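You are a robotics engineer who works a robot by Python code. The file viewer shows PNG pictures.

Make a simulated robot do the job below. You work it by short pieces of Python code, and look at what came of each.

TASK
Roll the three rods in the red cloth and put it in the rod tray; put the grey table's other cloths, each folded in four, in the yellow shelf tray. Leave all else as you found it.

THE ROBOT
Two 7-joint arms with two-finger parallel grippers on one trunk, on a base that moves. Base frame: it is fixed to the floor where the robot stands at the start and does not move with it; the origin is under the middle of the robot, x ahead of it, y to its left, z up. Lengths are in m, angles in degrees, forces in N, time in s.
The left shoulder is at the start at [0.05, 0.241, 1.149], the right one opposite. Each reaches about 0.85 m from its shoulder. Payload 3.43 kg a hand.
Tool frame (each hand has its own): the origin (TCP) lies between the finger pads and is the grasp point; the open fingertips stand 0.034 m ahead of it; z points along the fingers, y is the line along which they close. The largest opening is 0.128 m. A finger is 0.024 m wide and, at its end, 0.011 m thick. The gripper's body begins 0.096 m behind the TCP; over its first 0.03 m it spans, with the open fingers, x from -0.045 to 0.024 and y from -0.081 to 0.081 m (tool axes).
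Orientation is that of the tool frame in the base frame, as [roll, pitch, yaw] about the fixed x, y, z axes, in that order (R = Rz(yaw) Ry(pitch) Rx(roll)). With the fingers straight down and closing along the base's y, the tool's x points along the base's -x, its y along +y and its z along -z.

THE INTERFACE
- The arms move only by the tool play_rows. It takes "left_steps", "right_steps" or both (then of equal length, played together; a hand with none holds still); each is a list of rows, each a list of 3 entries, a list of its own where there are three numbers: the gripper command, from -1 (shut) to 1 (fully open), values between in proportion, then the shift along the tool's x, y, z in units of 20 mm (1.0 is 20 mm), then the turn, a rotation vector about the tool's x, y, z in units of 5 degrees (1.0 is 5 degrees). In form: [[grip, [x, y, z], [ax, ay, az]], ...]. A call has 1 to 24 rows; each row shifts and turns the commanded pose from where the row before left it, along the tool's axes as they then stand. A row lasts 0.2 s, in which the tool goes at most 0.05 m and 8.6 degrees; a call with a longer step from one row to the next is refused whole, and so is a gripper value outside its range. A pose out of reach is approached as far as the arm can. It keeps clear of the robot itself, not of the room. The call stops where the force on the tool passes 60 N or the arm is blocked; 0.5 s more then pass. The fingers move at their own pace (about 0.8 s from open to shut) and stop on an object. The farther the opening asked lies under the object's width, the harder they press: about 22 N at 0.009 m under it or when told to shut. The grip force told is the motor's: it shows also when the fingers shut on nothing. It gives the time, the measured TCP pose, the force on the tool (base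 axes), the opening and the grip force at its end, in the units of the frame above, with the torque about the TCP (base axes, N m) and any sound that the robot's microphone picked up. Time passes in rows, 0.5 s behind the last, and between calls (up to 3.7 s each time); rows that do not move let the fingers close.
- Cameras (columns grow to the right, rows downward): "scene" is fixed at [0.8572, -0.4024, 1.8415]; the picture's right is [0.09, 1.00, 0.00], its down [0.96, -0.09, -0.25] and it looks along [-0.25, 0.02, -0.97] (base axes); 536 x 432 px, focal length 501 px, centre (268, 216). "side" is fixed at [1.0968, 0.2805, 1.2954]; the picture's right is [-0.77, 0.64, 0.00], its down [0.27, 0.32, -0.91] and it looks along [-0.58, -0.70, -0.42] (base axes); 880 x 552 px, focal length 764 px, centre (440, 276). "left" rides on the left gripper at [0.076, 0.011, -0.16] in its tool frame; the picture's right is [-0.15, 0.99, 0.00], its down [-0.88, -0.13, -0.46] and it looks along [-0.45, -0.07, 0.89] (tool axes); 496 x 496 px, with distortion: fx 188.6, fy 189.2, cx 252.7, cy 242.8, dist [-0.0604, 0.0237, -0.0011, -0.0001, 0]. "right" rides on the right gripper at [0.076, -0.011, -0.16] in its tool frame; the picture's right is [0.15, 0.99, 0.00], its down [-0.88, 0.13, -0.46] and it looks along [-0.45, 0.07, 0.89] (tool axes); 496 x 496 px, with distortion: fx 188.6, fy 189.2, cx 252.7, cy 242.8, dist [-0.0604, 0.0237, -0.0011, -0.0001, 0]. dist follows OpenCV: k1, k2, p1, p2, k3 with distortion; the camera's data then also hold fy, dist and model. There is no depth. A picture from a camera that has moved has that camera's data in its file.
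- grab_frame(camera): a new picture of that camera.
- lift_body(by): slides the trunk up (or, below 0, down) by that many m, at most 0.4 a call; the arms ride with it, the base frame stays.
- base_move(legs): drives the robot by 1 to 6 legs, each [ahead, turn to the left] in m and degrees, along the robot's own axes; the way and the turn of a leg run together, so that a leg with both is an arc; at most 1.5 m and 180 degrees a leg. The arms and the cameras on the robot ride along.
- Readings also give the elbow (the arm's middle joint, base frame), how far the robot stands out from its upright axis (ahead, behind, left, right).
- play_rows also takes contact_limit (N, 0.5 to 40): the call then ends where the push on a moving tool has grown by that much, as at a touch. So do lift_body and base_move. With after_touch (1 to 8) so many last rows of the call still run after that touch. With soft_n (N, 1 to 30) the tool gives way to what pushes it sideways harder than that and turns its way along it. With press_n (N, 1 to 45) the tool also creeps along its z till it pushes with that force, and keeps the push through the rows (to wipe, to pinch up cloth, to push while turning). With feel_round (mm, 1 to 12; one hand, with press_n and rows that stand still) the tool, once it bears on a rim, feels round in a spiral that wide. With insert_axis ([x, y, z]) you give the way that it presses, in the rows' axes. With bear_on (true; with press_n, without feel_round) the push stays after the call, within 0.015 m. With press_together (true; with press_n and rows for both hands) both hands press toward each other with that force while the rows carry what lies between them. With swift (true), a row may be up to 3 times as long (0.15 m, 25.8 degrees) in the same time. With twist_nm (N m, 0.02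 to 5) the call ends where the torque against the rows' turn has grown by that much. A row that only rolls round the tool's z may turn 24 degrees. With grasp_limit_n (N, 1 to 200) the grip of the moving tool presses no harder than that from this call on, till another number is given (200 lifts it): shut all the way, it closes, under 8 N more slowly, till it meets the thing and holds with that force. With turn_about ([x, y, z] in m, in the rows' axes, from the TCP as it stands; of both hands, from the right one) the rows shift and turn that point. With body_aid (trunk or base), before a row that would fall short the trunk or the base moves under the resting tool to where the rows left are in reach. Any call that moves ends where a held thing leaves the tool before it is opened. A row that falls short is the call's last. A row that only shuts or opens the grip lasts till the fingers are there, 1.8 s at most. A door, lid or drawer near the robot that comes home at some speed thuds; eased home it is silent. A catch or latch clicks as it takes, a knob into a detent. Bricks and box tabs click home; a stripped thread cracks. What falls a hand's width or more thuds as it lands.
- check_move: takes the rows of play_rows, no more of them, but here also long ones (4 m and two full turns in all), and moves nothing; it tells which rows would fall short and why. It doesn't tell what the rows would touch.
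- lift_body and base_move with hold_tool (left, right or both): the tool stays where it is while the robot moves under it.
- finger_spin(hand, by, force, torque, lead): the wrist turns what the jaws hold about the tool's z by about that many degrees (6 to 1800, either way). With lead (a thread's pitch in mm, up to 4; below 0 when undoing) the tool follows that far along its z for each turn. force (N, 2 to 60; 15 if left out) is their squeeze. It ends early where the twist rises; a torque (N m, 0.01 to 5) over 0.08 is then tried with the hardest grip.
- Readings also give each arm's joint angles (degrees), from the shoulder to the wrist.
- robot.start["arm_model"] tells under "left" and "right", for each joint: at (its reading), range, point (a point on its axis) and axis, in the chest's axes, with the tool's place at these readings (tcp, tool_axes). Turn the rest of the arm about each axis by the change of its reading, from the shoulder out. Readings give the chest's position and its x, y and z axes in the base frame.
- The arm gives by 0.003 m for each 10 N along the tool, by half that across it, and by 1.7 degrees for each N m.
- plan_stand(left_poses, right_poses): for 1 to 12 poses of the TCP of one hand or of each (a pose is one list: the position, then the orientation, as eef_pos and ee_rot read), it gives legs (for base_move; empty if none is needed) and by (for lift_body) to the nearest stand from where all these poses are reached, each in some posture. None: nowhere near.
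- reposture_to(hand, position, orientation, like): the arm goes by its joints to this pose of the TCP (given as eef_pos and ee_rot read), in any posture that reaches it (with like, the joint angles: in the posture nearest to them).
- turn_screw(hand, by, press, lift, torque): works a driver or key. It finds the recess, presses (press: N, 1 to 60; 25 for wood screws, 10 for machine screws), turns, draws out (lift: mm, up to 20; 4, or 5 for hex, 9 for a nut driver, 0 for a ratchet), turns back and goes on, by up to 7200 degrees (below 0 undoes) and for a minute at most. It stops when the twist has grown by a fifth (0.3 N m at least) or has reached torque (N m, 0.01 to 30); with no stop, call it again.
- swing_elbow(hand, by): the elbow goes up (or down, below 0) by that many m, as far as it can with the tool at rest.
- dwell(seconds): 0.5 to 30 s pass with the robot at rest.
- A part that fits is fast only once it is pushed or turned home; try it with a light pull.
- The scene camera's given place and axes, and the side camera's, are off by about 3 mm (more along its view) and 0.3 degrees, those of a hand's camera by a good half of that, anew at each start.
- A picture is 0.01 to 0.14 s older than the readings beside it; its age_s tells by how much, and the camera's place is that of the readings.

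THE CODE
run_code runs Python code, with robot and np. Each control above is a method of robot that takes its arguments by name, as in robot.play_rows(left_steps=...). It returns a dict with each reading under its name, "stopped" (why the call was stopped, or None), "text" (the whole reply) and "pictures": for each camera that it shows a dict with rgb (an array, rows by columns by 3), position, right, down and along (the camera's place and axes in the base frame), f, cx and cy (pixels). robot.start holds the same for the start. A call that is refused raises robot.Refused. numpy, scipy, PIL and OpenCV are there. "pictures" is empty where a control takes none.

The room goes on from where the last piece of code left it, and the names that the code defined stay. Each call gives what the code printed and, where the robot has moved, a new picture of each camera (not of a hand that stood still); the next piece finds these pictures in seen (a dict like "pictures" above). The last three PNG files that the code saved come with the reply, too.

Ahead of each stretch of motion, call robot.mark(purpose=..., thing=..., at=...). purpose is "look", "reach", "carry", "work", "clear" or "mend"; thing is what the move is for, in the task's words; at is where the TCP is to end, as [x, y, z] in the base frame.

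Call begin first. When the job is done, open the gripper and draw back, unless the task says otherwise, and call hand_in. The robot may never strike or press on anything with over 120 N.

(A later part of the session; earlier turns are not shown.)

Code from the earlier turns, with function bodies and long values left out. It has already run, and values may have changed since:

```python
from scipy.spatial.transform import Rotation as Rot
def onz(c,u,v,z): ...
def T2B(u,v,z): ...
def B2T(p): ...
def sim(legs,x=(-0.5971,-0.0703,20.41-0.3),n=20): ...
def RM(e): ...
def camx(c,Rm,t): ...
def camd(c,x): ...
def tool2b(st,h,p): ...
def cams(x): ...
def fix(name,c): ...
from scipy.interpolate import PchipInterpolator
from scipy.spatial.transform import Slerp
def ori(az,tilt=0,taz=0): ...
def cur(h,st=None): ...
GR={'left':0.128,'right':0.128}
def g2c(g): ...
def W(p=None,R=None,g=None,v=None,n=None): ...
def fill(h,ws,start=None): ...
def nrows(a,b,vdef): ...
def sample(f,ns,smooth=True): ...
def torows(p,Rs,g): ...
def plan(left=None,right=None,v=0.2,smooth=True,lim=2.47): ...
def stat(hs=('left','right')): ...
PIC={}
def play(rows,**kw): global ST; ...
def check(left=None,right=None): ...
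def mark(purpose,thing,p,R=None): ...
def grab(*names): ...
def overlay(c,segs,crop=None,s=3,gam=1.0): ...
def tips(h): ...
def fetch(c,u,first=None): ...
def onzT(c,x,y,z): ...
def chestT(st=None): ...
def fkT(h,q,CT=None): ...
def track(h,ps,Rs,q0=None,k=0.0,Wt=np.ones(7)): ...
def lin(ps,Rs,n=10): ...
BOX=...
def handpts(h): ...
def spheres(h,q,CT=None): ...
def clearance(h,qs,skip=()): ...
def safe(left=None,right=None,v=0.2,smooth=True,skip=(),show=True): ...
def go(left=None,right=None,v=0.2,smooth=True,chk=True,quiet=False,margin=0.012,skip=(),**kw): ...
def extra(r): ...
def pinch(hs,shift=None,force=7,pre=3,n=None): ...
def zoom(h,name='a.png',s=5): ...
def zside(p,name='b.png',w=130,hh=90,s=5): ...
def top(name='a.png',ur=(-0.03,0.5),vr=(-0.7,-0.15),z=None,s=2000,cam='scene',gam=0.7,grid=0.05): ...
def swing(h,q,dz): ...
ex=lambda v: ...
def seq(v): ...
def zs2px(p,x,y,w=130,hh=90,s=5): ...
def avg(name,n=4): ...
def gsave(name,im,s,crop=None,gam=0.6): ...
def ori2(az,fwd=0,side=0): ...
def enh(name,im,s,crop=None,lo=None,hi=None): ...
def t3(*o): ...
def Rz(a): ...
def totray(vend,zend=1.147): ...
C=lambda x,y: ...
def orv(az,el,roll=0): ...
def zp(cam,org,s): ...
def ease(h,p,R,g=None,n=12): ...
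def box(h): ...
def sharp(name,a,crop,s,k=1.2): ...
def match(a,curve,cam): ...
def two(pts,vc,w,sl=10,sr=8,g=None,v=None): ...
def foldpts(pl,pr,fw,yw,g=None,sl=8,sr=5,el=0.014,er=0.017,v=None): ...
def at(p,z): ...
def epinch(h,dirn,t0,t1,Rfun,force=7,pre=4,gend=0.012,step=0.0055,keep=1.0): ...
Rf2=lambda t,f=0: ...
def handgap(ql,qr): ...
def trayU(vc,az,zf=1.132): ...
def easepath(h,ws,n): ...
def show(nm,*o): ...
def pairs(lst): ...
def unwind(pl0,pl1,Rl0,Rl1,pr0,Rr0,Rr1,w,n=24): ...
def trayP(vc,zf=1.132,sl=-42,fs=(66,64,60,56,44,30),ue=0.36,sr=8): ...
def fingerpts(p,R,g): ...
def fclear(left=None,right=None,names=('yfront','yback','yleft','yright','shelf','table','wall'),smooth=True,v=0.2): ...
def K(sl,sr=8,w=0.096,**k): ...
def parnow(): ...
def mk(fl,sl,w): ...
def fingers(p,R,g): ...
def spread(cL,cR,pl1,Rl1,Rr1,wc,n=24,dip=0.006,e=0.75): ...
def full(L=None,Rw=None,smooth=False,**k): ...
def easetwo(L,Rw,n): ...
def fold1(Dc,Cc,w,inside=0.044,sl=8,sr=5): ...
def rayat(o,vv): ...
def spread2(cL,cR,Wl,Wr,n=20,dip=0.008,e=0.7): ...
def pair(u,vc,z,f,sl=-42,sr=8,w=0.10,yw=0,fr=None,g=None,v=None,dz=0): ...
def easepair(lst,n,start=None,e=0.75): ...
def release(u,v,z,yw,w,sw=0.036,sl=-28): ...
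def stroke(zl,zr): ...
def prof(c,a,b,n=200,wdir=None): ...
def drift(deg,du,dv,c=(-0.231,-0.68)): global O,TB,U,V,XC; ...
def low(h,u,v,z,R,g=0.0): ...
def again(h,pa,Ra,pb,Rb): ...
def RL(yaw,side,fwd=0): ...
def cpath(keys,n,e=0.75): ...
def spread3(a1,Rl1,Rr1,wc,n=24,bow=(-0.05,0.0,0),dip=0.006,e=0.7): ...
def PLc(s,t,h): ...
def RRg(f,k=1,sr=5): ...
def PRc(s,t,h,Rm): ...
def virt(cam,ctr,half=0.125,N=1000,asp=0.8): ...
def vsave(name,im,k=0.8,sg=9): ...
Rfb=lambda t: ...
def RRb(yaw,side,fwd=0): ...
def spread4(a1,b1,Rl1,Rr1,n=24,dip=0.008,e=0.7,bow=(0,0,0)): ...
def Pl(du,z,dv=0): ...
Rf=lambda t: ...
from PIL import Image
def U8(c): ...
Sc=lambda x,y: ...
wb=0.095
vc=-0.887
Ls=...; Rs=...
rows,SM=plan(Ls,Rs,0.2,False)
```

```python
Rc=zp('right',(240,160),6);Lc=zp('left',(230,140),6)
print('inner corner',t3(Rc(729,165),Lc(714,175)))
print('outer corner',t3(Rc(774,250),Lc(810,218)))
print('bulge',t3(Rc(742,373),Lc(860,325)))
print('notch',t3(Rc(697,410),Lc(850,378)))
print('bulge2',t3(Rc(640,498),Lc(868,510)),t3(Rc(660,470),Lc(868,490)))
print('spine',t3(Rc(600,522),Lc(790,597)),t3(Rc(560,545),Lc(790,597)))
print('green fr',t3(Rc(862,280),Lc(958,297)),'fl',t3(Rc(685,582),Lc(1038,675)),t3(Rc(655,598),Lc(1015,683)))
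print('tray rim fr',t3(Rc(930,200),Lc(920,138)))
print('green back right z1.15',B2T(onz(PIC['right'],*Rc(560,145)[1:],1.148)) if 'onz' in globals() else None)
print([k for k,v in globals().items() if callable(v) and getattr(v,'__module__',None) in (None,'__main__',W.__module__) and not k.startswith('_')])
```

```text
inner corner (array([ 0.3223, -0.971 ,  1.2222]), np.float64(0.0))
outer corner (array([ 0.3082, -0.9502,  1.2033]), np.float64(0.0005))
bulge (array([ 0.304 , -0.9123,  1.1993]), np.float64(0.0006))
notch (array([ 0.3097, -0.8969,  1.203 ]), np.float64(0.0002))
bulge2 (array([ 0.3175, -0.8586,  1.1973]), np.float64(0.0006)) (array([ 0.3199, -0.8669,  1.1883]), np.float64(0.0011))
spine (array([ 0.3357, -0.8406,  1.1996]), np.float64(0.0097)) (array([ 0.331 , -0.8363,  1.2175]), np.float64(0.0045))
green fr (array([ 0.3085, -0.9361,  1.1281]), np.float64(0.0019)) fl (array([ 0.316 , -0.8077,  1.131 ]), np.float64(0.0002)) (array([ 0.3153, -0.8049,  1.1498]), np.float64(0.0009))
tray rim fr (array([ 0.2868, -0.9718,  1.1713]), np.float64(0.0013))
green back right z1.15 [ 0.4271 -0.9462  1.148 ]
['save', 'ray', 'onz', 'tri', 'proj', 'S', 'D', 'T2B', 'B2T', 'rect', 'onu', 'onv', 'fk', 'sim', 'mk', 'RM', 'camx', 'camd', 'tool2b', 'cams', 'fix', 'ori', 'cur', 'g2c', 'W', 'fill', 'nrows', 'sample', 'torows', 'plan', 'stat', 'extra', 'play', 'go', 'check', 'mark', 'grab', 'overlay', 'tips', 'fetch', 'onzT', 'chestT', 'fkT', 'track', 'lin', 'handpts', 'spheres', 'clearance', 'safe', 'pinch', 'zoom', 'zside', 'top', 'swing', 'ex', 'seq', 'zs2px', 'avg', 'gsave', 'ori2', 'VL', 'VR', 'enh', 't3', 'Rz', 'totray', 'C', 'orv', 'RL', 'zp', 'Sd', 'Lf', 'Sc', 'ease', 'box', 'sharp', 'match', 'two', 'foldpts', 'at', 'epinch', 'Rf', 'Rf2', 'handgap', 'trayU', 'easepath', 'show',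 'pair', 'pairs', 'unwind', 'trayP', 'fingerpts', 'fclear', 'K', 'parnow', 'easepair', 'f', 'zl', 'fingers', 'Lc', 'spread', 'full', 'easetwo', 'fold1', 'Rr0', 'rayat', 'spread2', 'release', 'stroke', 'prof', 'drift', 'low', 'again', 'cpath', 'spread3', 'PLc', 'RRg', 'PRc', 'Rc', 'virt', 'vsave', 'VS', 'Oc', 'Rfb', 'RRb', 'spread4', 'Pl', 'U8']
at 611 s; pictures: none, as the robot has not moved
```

```python
vc=-0.881
keys=[(0.305,vc+0.002,1.419,58,K(-42,4,wb,dz=-0.010,yw=8)),(0.312,vc+0.002,1.397,58,K(-42,4,wb,dz=-0.011,yw=9)),(0.338,vc+0.001,1.373,57,K(-42,4,wb,dz=-0.011,yw=8)),(0.379,vc,1.336,55,K(-42,4,wb,dz=-0.011,yw=5)),(0.418,vc-0.001,1.296,52,K(-42,4,wb,dz=-0.010,yw=2)),(0.446,vc-0.002,1.260,48,K(-42,4,wb,dz=-0.009,yw=0))]
Ls,Rs=easepair(keys,22)
safe(Ls,Rs,smooth=False);fclear(Ls,Rs,smooth=False)
rows,SM=plan(Ls,Rs,0.2,False)
print(robot.check_move(left_steps=rows['left'],right_steps=rows['right'])['text'])
for a,b in zip(Ls,Rs): print(a['p'].round(3),b['p'].round(3))
```

```text
left 22 rows; end q [119.  -1. -95.  44. -61.  47. -64.] elbow [ 0.09 -0.46  1.3 ] {'rail2': (0.053, 21, 'hand')}
right 22 rows; end q [123.  40. -89.  74.  84. -77. -56.] elbow [ 0.03 -1.1   1.29] {}
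fingers {'left': {}, 'right': {}}
every row is in reach
[ 0.308 -0.837  1.447] [ 0.308 -0.932  1.443]
[ 0.306 -0.836  1.444] [ 0.308 -0.931  1.439]
[ 0.303 -0.834  1.44 ] [ 0.309 -0.93   1.434]
[ 0.301 -0.833  1.435] [ 0.31  -0.928  1.426]
[ 0.299 -0.832  1.427] [ 0.311 -0.926  1.417]
[ 0.299 -0.832  1.416] [ 0.313 -0.926  1.406]
[ 0.304 -0.832  1.404] [ 0.319 -0.926  1.393]
[ 0.313 -0.832  1.392] [ 0.328 -0.926  1.381]
[ 0.328 -0.833  1.381] [ 0.342 -0.927  1.37 ]
[ 0.343 -0.833  1.369] [ 0.355 -0.927  1.358]
[ 0.358 -0.833  1.356] [ 0.369 -0.928  1.345]
[ 0.374 -0.834  1.343] [ 0.382 -0.928  1.332]
[ 0.388 -0.834  1.33 ] [ 0.395 -0.929  1.319]
[ 0.401 -0.834  1.317] [ 0.406 -0.929  1.306]
[ 0.412 -0.834  1.305] [ 0.416 -0.929  1.295]
[ 0.422 -0.835  1.295] [ 0.424 -0.93   1.285]
[ 0.429 -0.835  1.286] [ 0.431 -0.93   1.277]
[ 0.435 -0.835  1.279] [ 0.436 -0.93   1.27 ]
[ 0.439 -0.835  1.274] [ 0.44  -0.93   1.265]
[ 0.442 -0.835  1.27 ] [ 0.442 -0.93   1.261]
[ 0.444 -0.835  1.267] [ 0.444 -0.93   1.258]
[ 0.446 -0.835  1.264] [ 0.446 -0.93   1.256]
at 611 s; pictures: scene, side
```

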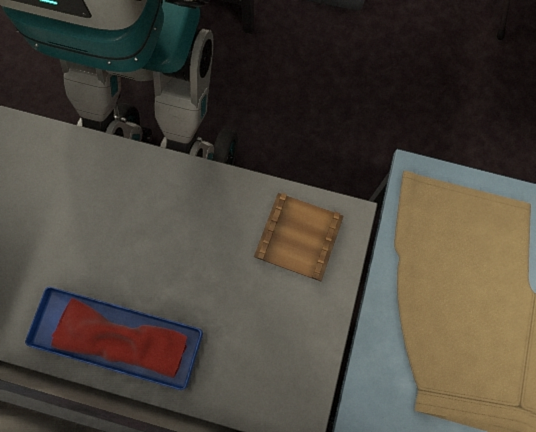

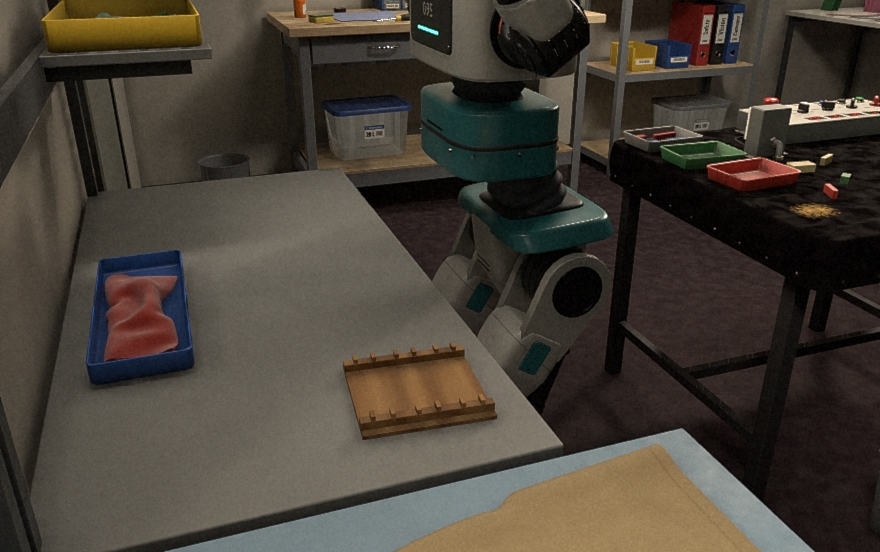

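```python
mark('carry','blue cloth',Ls[-1]['p'],Ls[-1]['R'])
r=go(Ls,Rs,smooth=False)
avg('right',6);avg('left',6)
Image.fromarray(overlay(PIC['right'],[],(230,130,470,330),4,0.5)).save('b.png')
Image.fromarray(overlay(PIC['left'],[],(220,90,480,320),4,0.5)).save('a.png')
```

```text
left tip [ 0.4451 -0.8352  1.2641] z [ 0.55 -0.67 -0.5 ] x [-0.5  -0.74  0.45] gap 0.0109 gf 21.0 F [-1.1 -0.9  2.6] q [120.3, -0.8, -97.3, 43.6, -57.7, 46.8, -64.9] elb [ 0.09 -0.46  1.3 ]
right tip [ 0.4459 -0.9302  1.2554] z [ 0.74  0.07 -0.67] x [ 0.05 -1.   -0.05] gap 0.0028 gf 22.5 F [-0.7  0.9 -1. ] q [129.0, 39.3, -98.7, 73.6, 90.5, -71.9, -55.5] elb [ 0.02 -1.1   1.31]
at 616 s; pictures: scene, right, left, side, b.png, a.png
```

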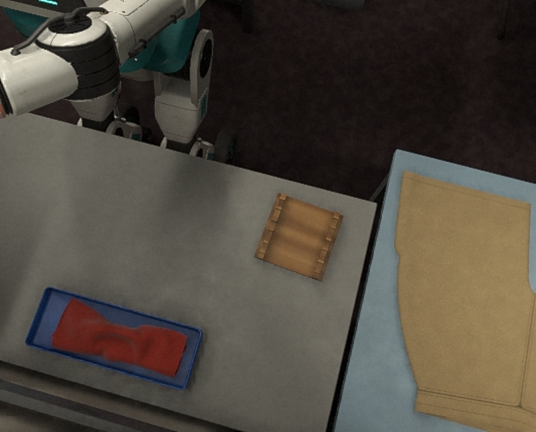

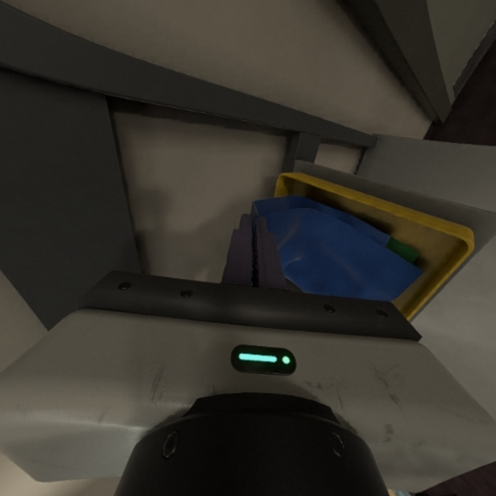

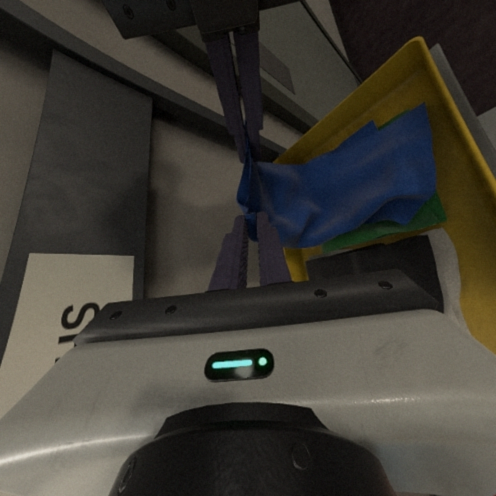

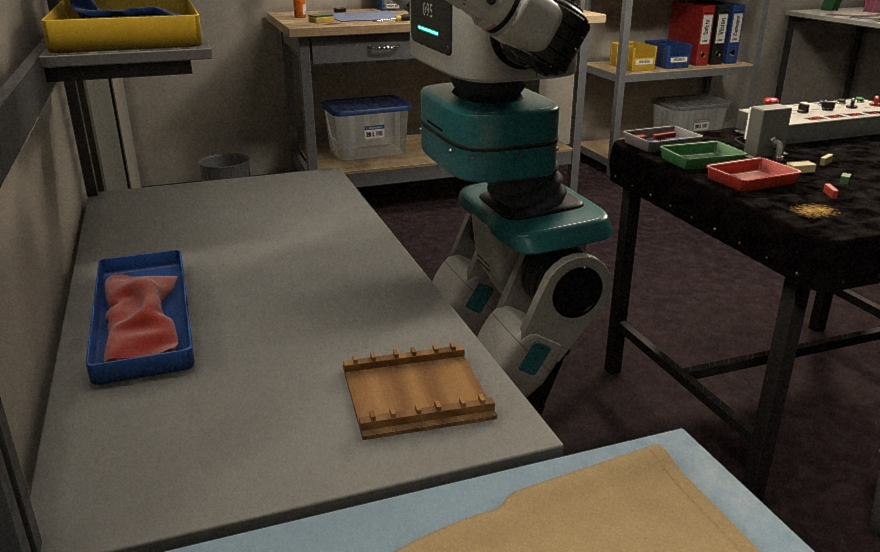

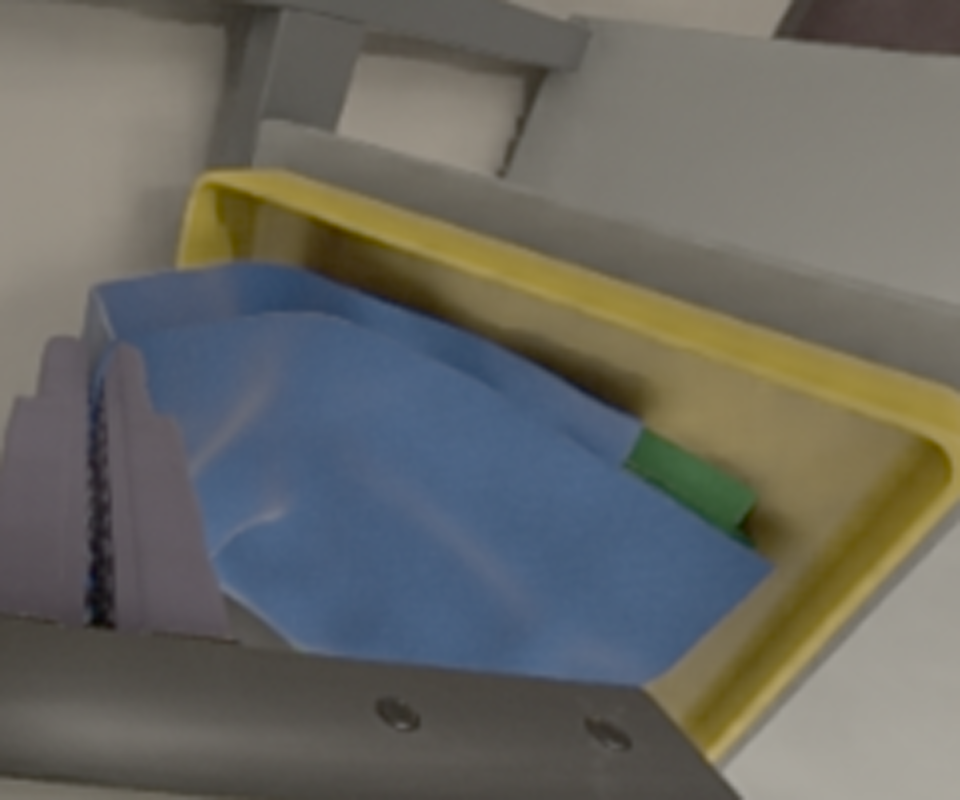

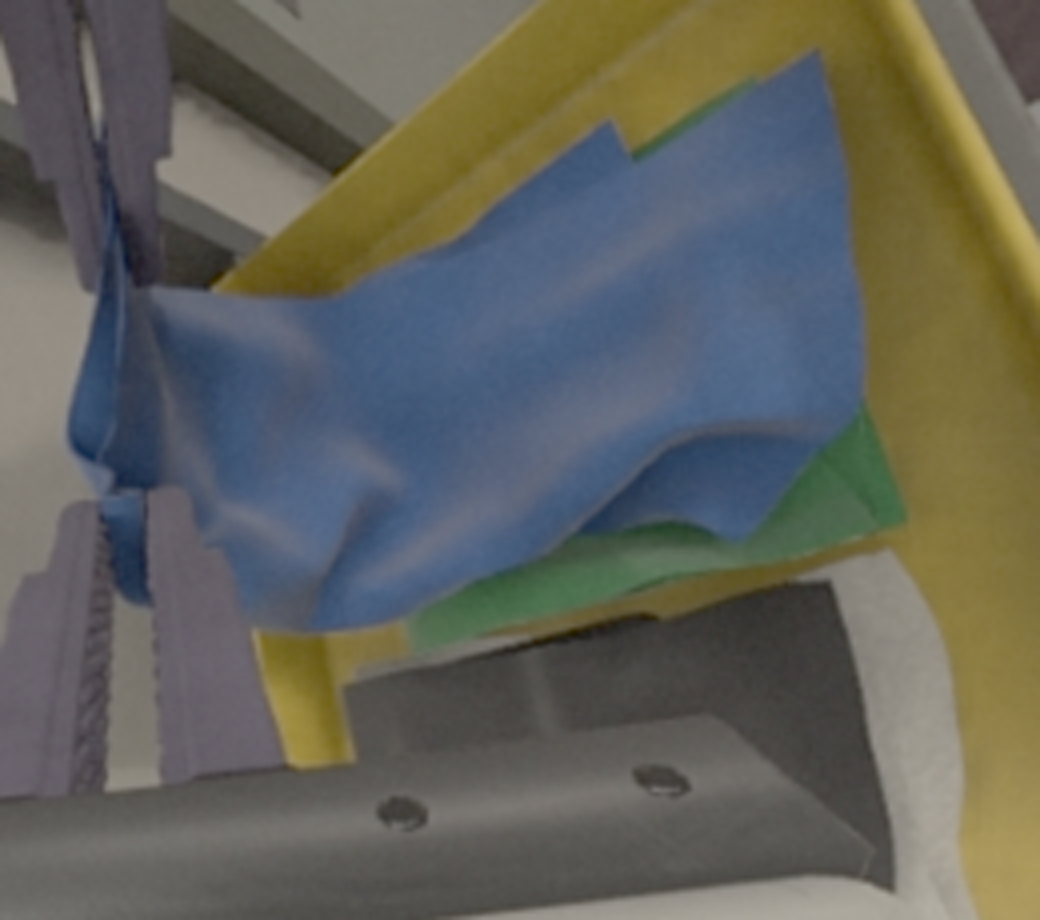

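```python
Rc=zp('right',(230,130),4);Lc=zp('left',(220,90),4)
print('inner corner',t3(Rc(642,425),Lc(612,122)))
print('outer corner',t3(Rc(773,567),Lc(820,50)))
print('green corner',t3(Rc(755,495),Lc(753,78)))
for nm,xy,z in [('foot left',(866,398),1.143),('foot left2',(830,440),1.146),('flap',(740,541),1.146),('flap2',(660,520),1.148),('flap3',(580,535),1.15),('arch',(700,435),1.16),('green fl',(905,523),1.137),('green bl',(415,650),1.145)]:
    print(nm,B2T(onz(PIC['left'],*Lc(*xy)[1:],z)))
avg('side',6)
Image.fromarray(overlay(PIC['side'],[],(40,0,210,60),6,0.6)).save('c.png')
Image.fromarray(overlay(PIC['left'],[],(330,150,460,260),8,0.45)).save('a.png')
Image.fromarray(overlay(PIC['right'],[],(320,190,440,300),8,0.45)).save('b.png')
```

```text
inner corner (array([ 0.3371, -0.9452,  1.1455]), np.float64(0.0))
outer corner (array([ 0.2946, -0.9249,  1.1464]), np.float64(0.0004))
green corner (array([ 0.3068, -0.9367,  1.1358]), np.float64(0.0))
foot left [ 0.3103 -0.8368  1.143 ]
foot left2 [ 0.3186 -0.8292  1.146 ]
flap [ 0.3417 -0.8117  1.146 ]
flap2 [ 0.3569 -0.8231  1.148 ]
flap3 [ 0.377  -0.8259  1.15  ]
arch [ 0.3398 -0.8377  1.16  ]
green fl [ 0.3127 -0.8067  1.137 ]
green bl [ 0.4408 -0.8072  1.145 ]
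at 616 s; pictures: c.png, a.png, b.png
```

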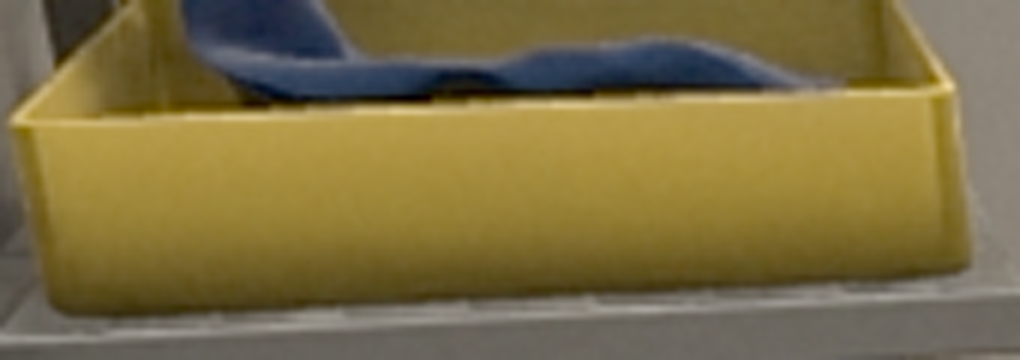

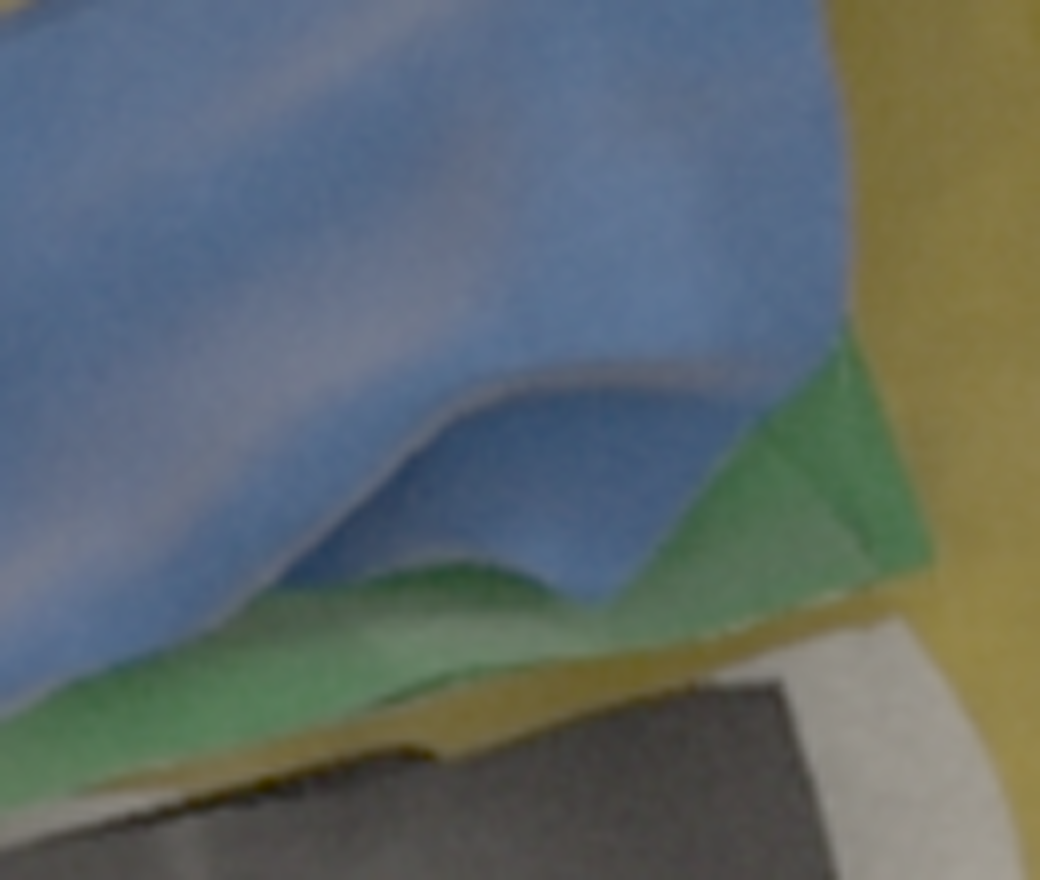

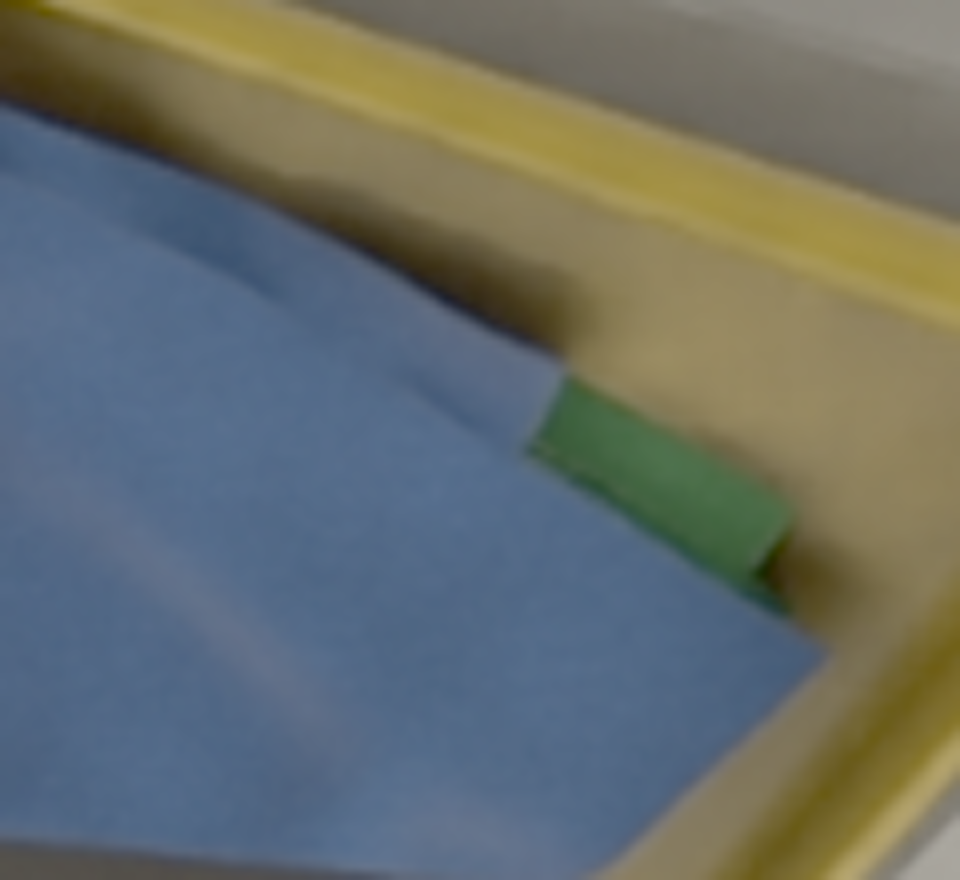

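```python
print(BOX)
for f_ in (50,54,58):
    Ls,Rs=easepair([(0.455,vc-0.002,1.292,(48+f_)/2,K(-42,4,wb,dz=-0.008,yw=0)),(0.462,vc-0.002,1.312,f_,K(-42,4,wb,dz=-0.007,yw=0))],8)
    print(f_);safe(Ls,Rs,smooth=False);fclear(Ls,Rs,smooth=False)
    rows,SM=plan(Ls,Rs,0.2,False)
    print(robot.check_move(left_steps=rows['left'],right_steps=rows['right'])['text'])
```

```text
{'shelf': ((0.271, -0.998, 1.11), (0.52, -0.632, 1.127)), 'bracket': ((0.3, -0.68, 1.088), (0.52, -0.64, 1.112)), 'bracket2': ((0.3, -0.995, 1.088), (0.52, -0.94, 1.112)), 'rail': ((0.5, -1.06, 1.05), (0.55, 0.1, 1.13)), 'wall': ((0.522, -2, 0), (0.7, 1, 2.5)), 'post': ((0.495, -1.058, 0.79), (0.53, -1.025, 1.6)), 'postL': ((0.49, -0.03, 0.79), (0.53, 0.08, 1.6)), 'table': ((0, -1.06, 0.76), (0.52, 0, 0.7975)), 'yfront': ((0.281, -0.977, 1.125), (0.287, -0.645, 1.172)), 'yback': ((0.483, -0.977, 1.125), (0.49, -0.645, 1.172)), 'yleft': ((0.281, -0.651, 1.125), (0.497, -0.645, 1.172)), 'yright': ((0.281, -0.977, 1.125), (0.49, -0.969, 1.172)), 'rail2': ((0.495, -1.1, 1.33), (0.55, 0.1, 1.48)), 'rodtray': ((0.352, -0.612, 0.79), (0.477, -0.28, 0.829)), 'rack': ((0.035, -0.228, 0.79), (0.192, -0.068, 0.825)), 'door': ((0.498, -2.0, 0), (0.6, -1.19, 2.2))}
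50
left 8 rows; end q [121. -16. -90.  10. -55.  59. -81.] elbow [ 0.07 -0.54  1.3 ] {'rail2': (0.041, 7, 'hand')}
right 8 rows; end q [128.  33. -92.  60.  89. -76. -63.] elbow [ 0.03 -1.07  1.32] {}
fingers {'left': {}, 'right': {}}
every row is in reach
54
left 8 rows; end q [121.  -7. -93.  31. -58.  49. -73.] elbow [ 0.08 -0.49  1.31] {'rail2': (0.048, 6, 'hand')}
right 8 rows; end q [128.  37. -93.  68.  86. -72. -59.] elbow [ 0.03 -1.09  1.31] {}
fingers {'left': {}, 'right': {}}
every row is in reach
58
left 8 rows; end q [122.  -3. -96.  40. -61.  43. -69.] elbow [ 0.08 -0.47  1.31] {'rail2': (0.053, 2, 'hand')}
right 8 rows; end q [128.  40. -93.  74.  83. -68. -55.] elbow [ 0.02 -1.1   1.3 ] {}
fingers {'left': {}, 'right': {}}
every row is in reach
at 616 s; pictures: scene, side
```

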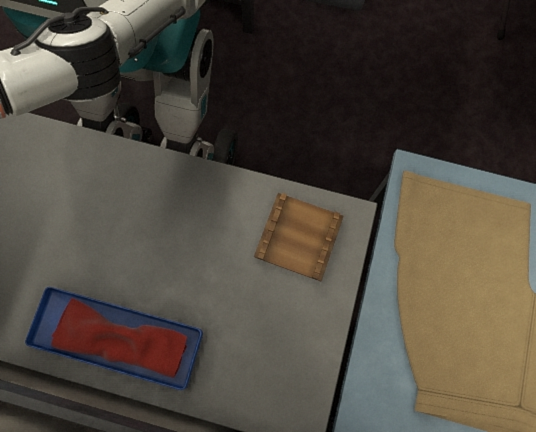

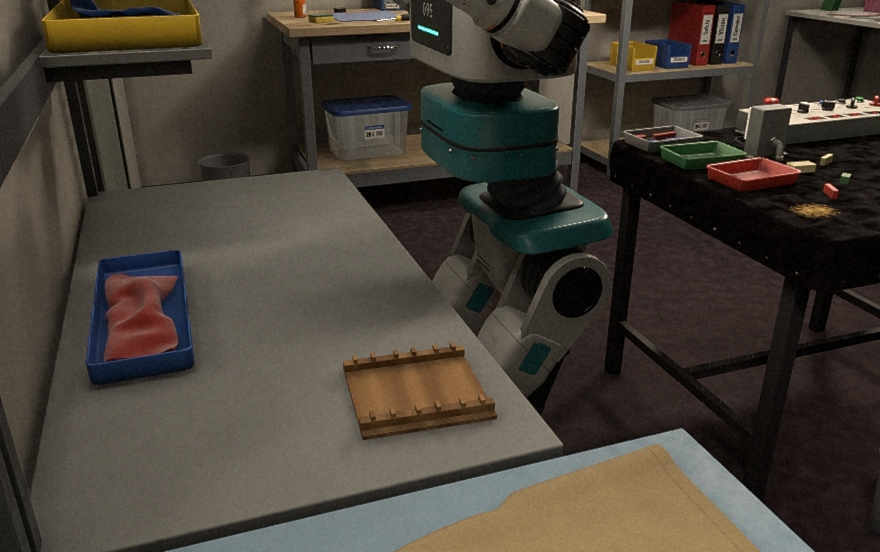

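```python
Ls,Rs=easepair([(0.454,vc-0.001,1.290,50.5,K(-42,4,wb,dz=-0.008,yw=1)),(0.459,vc,1.311,53,K(-42,4,wb,dz=-0.006,yw=2))],7)
mark('mend','blue cloth',Ls[-1]['p'],Ls[-1]['R'])
r=go(Ls,Rs,smooth=False)
avg('right',6);avg('left',6)
Image.fromarray(overlay(PIC['right'],[],(230,130,470,330),4,0.5)).save('b.png')
Image.fromarray(overlay(PIC['left'],[],(220,90,480,320),4,0.5)).save('a.png')
```

```text
left tip [ 0.4576 -0.8336  1.3145] z [ 0.62 -0.64 -0.45] x [-0.5  -0.76  0.4 ] gap 0.0109 gf 20.8 F [-0.5 -2.2  0.5] q [123.2, -4.9, -96.6, 35.2, -59.0, 48.0, -66.9] elb [ 0.08 -0.48  1.32]
right tip [ 0.4604 -0.9291  1.3083] z [ 0.79  0.1  -0.6 ] x [ 0.09 -0.99 -0.04] gap 0.0028 gf 22.0 F [-0.   1.4 -1.8] q [130.4, 36.5, -96.7, 66.3, 91.4, -70.2, -61.8] elb [ 0.02 -1.09  1.32]
at 618 s; pictures: scene, right, left, side, b.png, a.png
```

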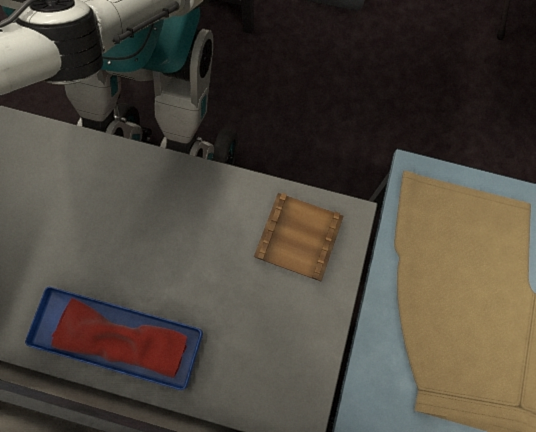

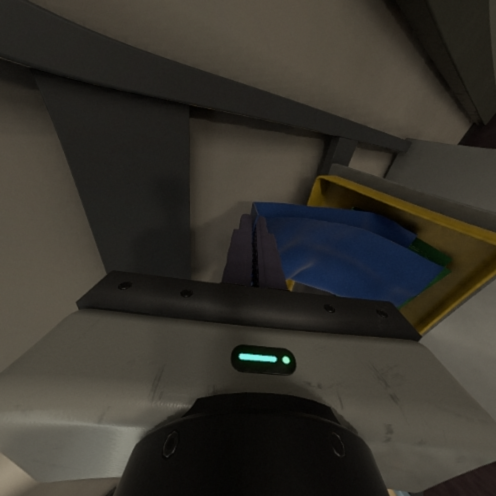

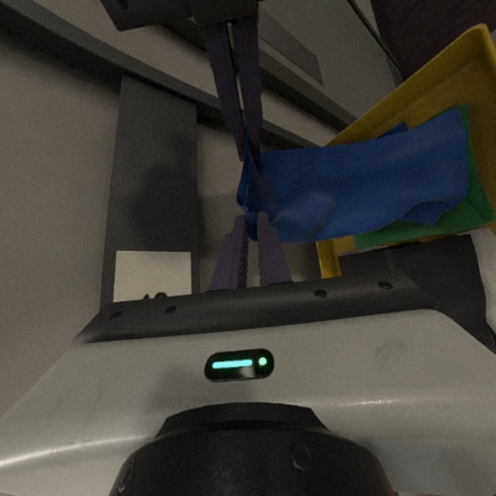

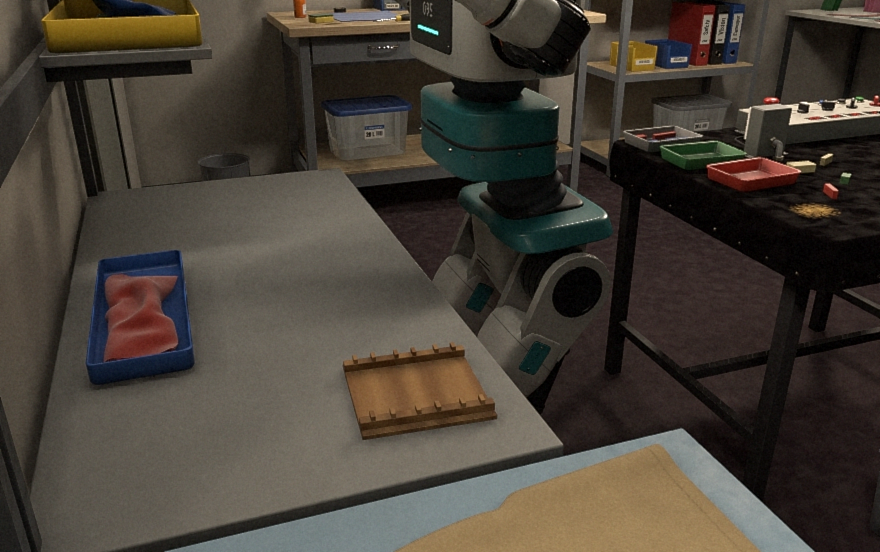

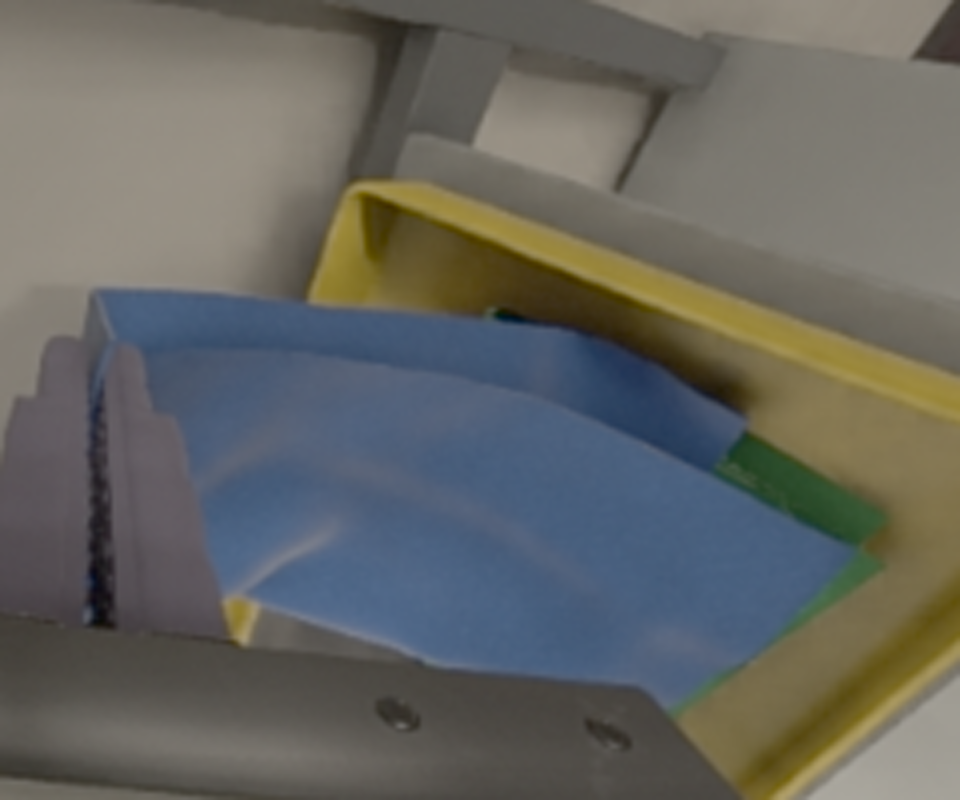

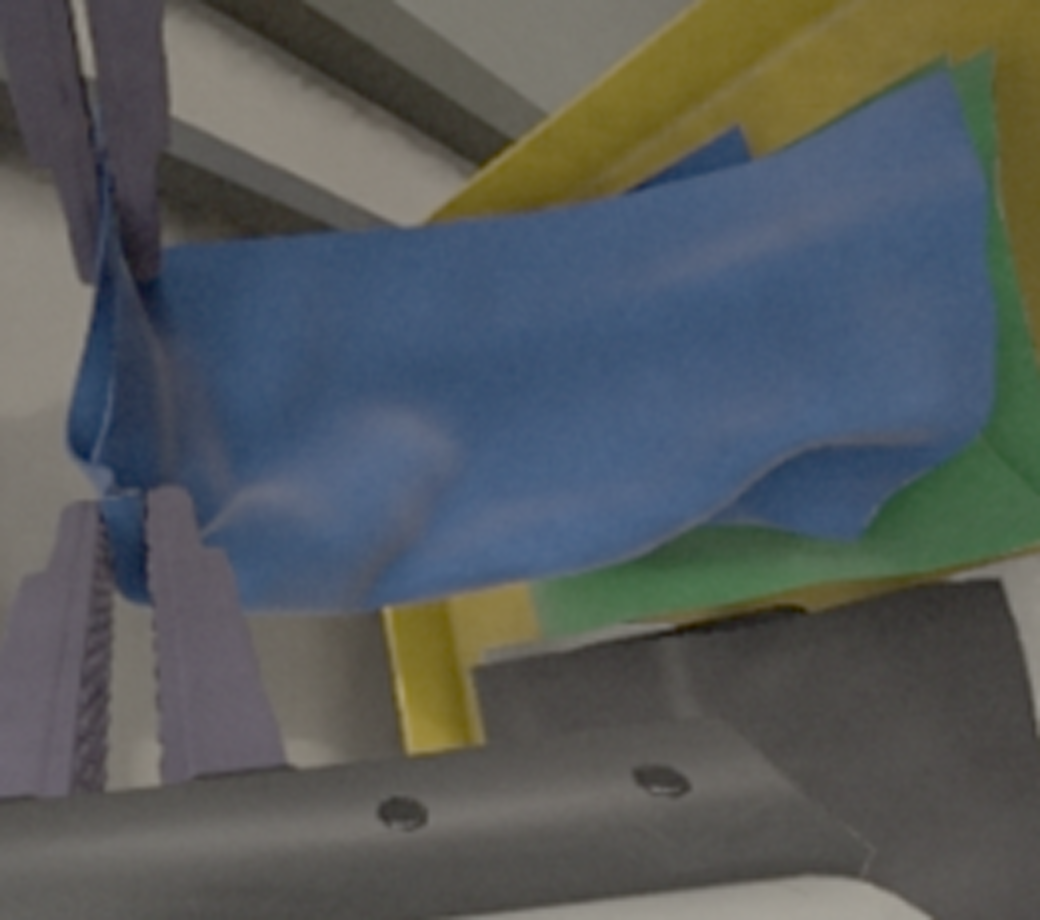

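```python
Rc=zp('right',(230,130),4);Lc=zp('left',(220,90),4)
print('inner corner',t3(Rc(749,421),Lc(738,126)))
print('outer corner',t3(Rc(859,549),Lc(948,66)))
print('green corner',t3(Rc(888,520),Lc(945,57)),t3(Rc(886,565),Lc(994,50)))
for nm,xy,z in [('foot mid',(995,320),1.146),('foot left',(987,425),1.146),('foot left2',(940,460),1.146),('flap',(860,540),1.146),('flap3',(705,523),1.15),('arch',(810,450),1.16),('green bl',(540,635),1.145)]:
    print(nm,B2T(onz(PIC['left'],*Lc(*xy)[1:],z)))
im,cv_=virt('left',(0.35,-0.875,1.15),0.095,1000,0.8);vsave('a.png',im)
im,cv2_=virt('right',(0.35,-0.90,1.15),0.095,1000,0.8);vsave('b.png',im)
avg('side',6)
Image.fromarray(overlay(PIC['side'],[],(40,0,210,60),6,0.6)).save('c.png')
```

```text
inner corner (array([ 0.3465, -0.9486,  1.1465]), np.float64(0.0002))
outer corner (array([ 0.3072, -0.9289,  1.1457]), np.float64(0.0002))
green corner (array([ 0.307 , -0.9369,  1.1371]), np.float64(0.0002)) (array([ 0.3005, -0.9274,  1.1433]), np.float64(0.0002))
foot mid [ 0.3145 -0.8593  1.146 ]
foot left [ 0.3215 -0.8344  1.146 ]
foot left2 [ 0.3307 -0.8291  1.146 ]
flap [ 0.3498 -0.8138  1.146 ]
flap3 [ 0.3825 -0.8298  1.15  ]
arch [ 0.3511 -0.8386  1.16  ]
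green bl [ 0.4443 -0.8079  1.145 ]
at 618 s; pictures: a.png, b.png, c.png
```

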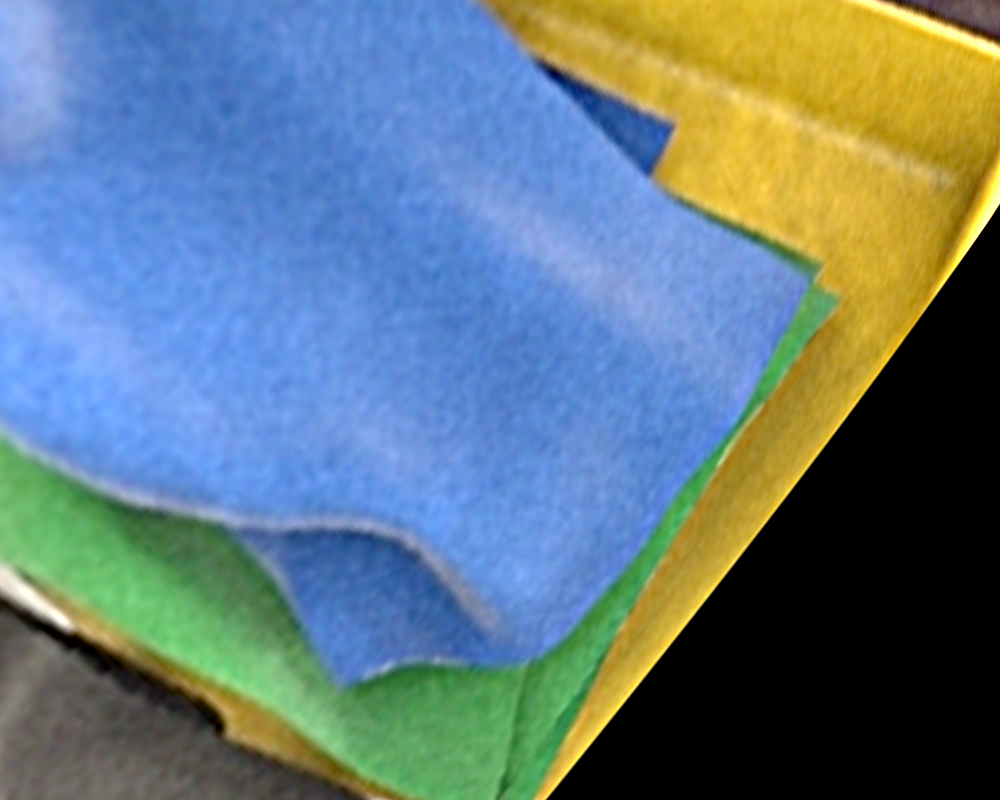

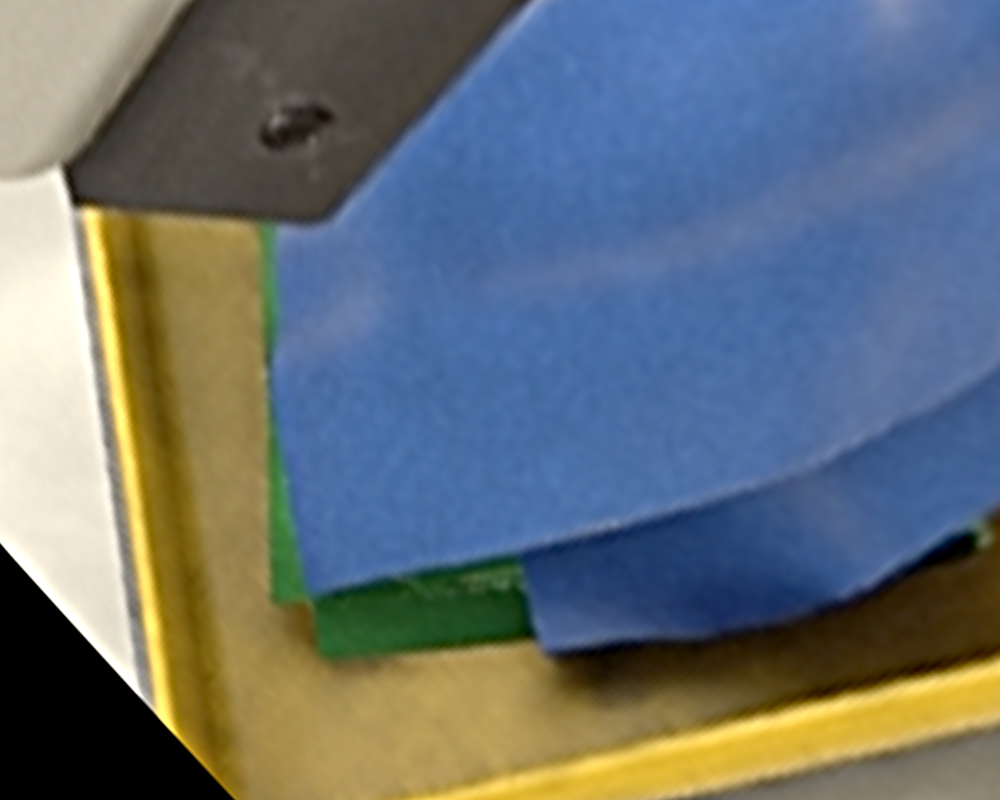

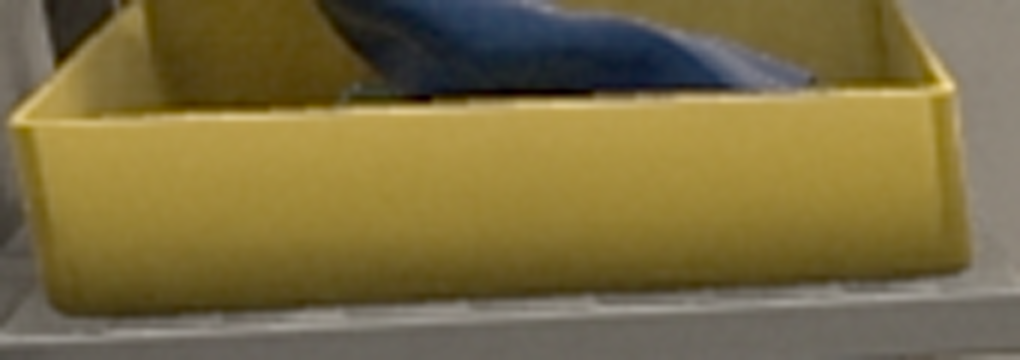

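```python
def ep2(keys,n,e=0.75):
    "keys: (u,vc,z,fL,fR,w,yw,dz)"
    (pl,Rl),(pr,Rr_)=cur('left'),cur('right')
    ks=[(pl,Rl,pr,Rr_)]
    for u,v,z,fl,fr,w,yw,dz in keys:
        a,b=pair(u,v,z,fl,-42,4,w,yw,fr=fr,dz=dz);ks.append((a['p'],a['R'],b['p'],b['R']))
    A=np.array([k[0] for k in ks]);B=np.array([k[2] for k in ks])
    d=np.maximum(np.linalg.norm(np.diff(A,axis=0),axis=1),np.linalg.norm(np.diff(B,axis=0),axis=1))+1e-4;t=np.r_[0,np.cumsum(d)]/d.sum();t[-1]=1
    s=np.arange(1,n+1)/n;s=np.clip(s-np.sin(2*np.pi*s)/(2*np.pi)*e,0,1)
    a=PchipInterpolator(t,A)(s);b=PchipInterpolator(t,B)(s);ra=Slerp(t,Rot.from_matrix([k[1] for k in ks]))(s).as_matrix();rb=Slerp(t,Rot.from_matrix([k[3] for k in ks]))(s).as_matrix()
    return [W(a[i],ra[i],n=1) for i in range(n)],[W(b[i],rb[i],n=1) for i in range(n)]
def test(Ls,Rs):
    safe(Ls,Rs,smooth=False);fclear(Ls,Rs,smooth=False)
    rows,SM=plan(Ls,Rs,0.2,False)
    print(robot.check_move(left_steps=rows['left'],right_steps=rows['right'])['text'])
for fr in (42,38,34):
    print('fr',fr)
    Ls,Rs=ep2([(0.405,vc,1.343,53,fr+6,wb,5,-0.008),(0.352,vc,1.378,53,fr+2,wb,8,-0.009),(0.312,vc,1.408,53,fr,wb,10,-0.009)],14)
    test(Ls,Rs)
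    Ls,Rs=ep2([(0.405,vc,1.343,53,fr+6,wb,5,-0.008),(0.352,vc,1.378,53,fr+2,wb,8,-0.009),(0.312,vc,1.408,53,fr,wb,10,-0.009),(0.38,vc,1.345,52,fr,wb,6,-0.009),(0.446,vc,1.278,50,fr,wb,2,-0.009)],24)
    test(Ls,Rs)
```

```text
fr 42
left 14 rows; end q [ 148.    3. -100.   63.  -64.   54.  -32.] elbow [-0.01 -0.44  1.41] {'rail2': (0.058, 0, 'hand')}
right 14 rows; end q [ 141.   33.  -83.   55.  100. -101.  -73.] elbow [-0.01 -1.07  1.36] {}
fingers {'left': {}, 'right': {}}
every row is in reach
left 24 rows; end q [122.  -0. -96.  46. -64.  46. -59.] elbow [ 0.08 -0.46  1.31] {'rail2': (0.059, 0, 'hand')}
right 24 rows; end q [123.  32. -85.  58.  88. -84. -66.] elbow [ 0.05 -1.07  1.3 ] {}
fingers {'left': {}, 'right': {}}
every row is in reach
fr 38
left 14 rows; end q [ 148.    3. -100.   63.  -64.   54.  -32.] elbow [-0.01 -0.44  1.41] {'rail2': (0.058, 0, 'hand')}
right 14 rows; end q [ 141.   28.  -84.   46.  100. -105.  -77.] elbow [-0.   -1.05  1.37] {}
fingers {'left': {}, 'right': {}}
every row is in reach
left 24 rows; end q [122.  -0. -96.  46. -64.  46. -59.] elbow [ 0.08 -0.46  1.31] {'rail2': (0.059, 0, 'hand')}
right 24 rows; end q [124.  28. -84.  49.  89. -88. -70.] elbow [ 0.06 -1.04  1.31] {}
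fingers {'left': {}, 'right': {}}
every row is in reach
fr 34
left 14 rows; end q [ 148.    3. -100.   63.  -64.   54.  -32.] elbow [-0.01 -0.44  1.41] {'rail2': (0.058, 0, 'hand')}
right 14 rows; end q [ 142.   22.  -85.   34.   99. -109.  -82.] elbow [ 0.   -1.02  1.38] {}
fingers {'left': {}, 'right': {}}
every row is in reach
left 24 rows; end q [122.  -0. -96.  46. -64.  46. -59.] elbow [ 0.08 -0.46  1.31] {'rail2': (0.059, 0, 'hand')}
right 24 rows; end q [124.  22. -84.  38.  90. -92. -75.] elbow [ 0.06 -1.02  1.32] {'rail2': (0.049, 23, 'hand')}
fingers {'left': {}, 'right': {}}
every row is in reach
at 618 s; pictures: scene, side
```

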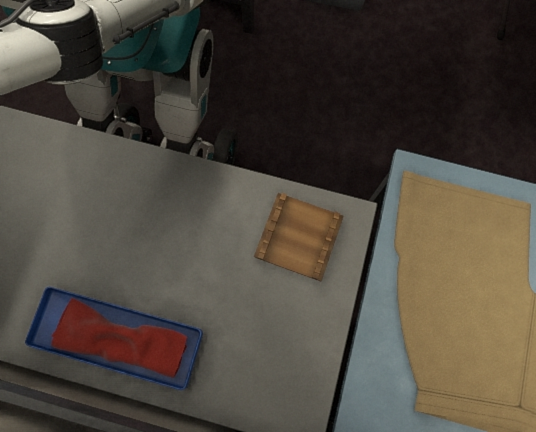

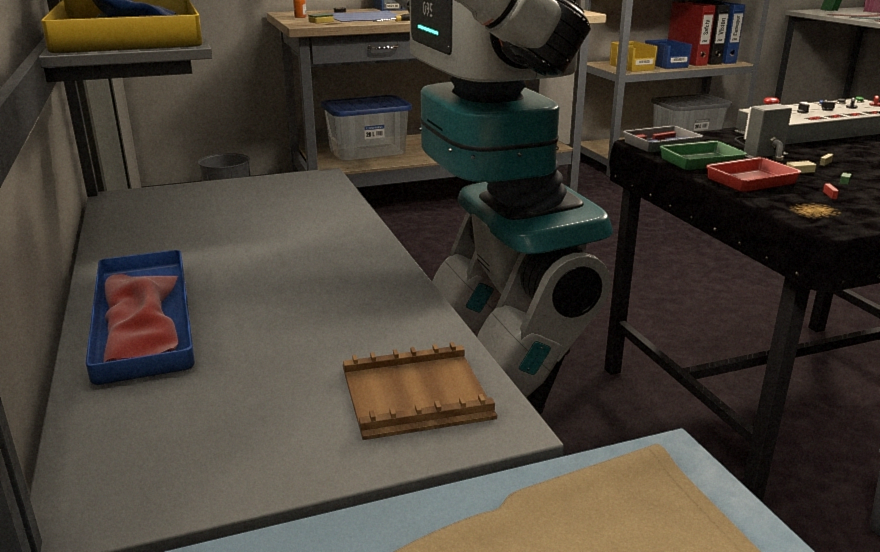

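```python
Ls,Rs=ep2([(0.405,vc,1.343,52,44,wb,5,-0.008),(0.352,vc,1.378,50,39,wb,8,-0.009),(0.313,vc,1.410,48,36,wb,10,-0.009)],14)
mark('mend','blue cloth',Ls[-1]['p'],Ls[-1]['R'])
r=go(Ls,Rs,smooth=False)
avg('right',6);avg('left',6)
Image.fromarray(overlay(PIC['right'],[],(230,130,400,300),6,0.5)).save('b.png')
Image.fromarray(overlay(PIC['left'],[],(230,130,420,290),6,0.5)).save('a.png')
```

```text
left tip [ 0.3045 -0.8341  1.4141] z [ 0.66 -0.57 -0.5 ] x [-0.36 -0.82  0.45] gap 0.0109 gf 21.0 F [-0.2  1.   0.4] q [147.3, 0.9, -99.9, 55.5, -57.4, 57.5, -36.1] elb [-0.01 -0.45  1.41]
right tip [ 0.3215 -0.9264  1.4059] z [ 0.57  0.17 -0.81] x [ 0.21 -0.98 -0.06] gap 0.0028 gf 22.2 F [-0.5  1.  -1.3] q [144.0, 24.2, -91.2, 38.7, 105.2, -104.8, -80.0] elb [-0.01 -1.03  1.39]
at 622 s; pictures: scene, right, left, side, b.png, a.png
```

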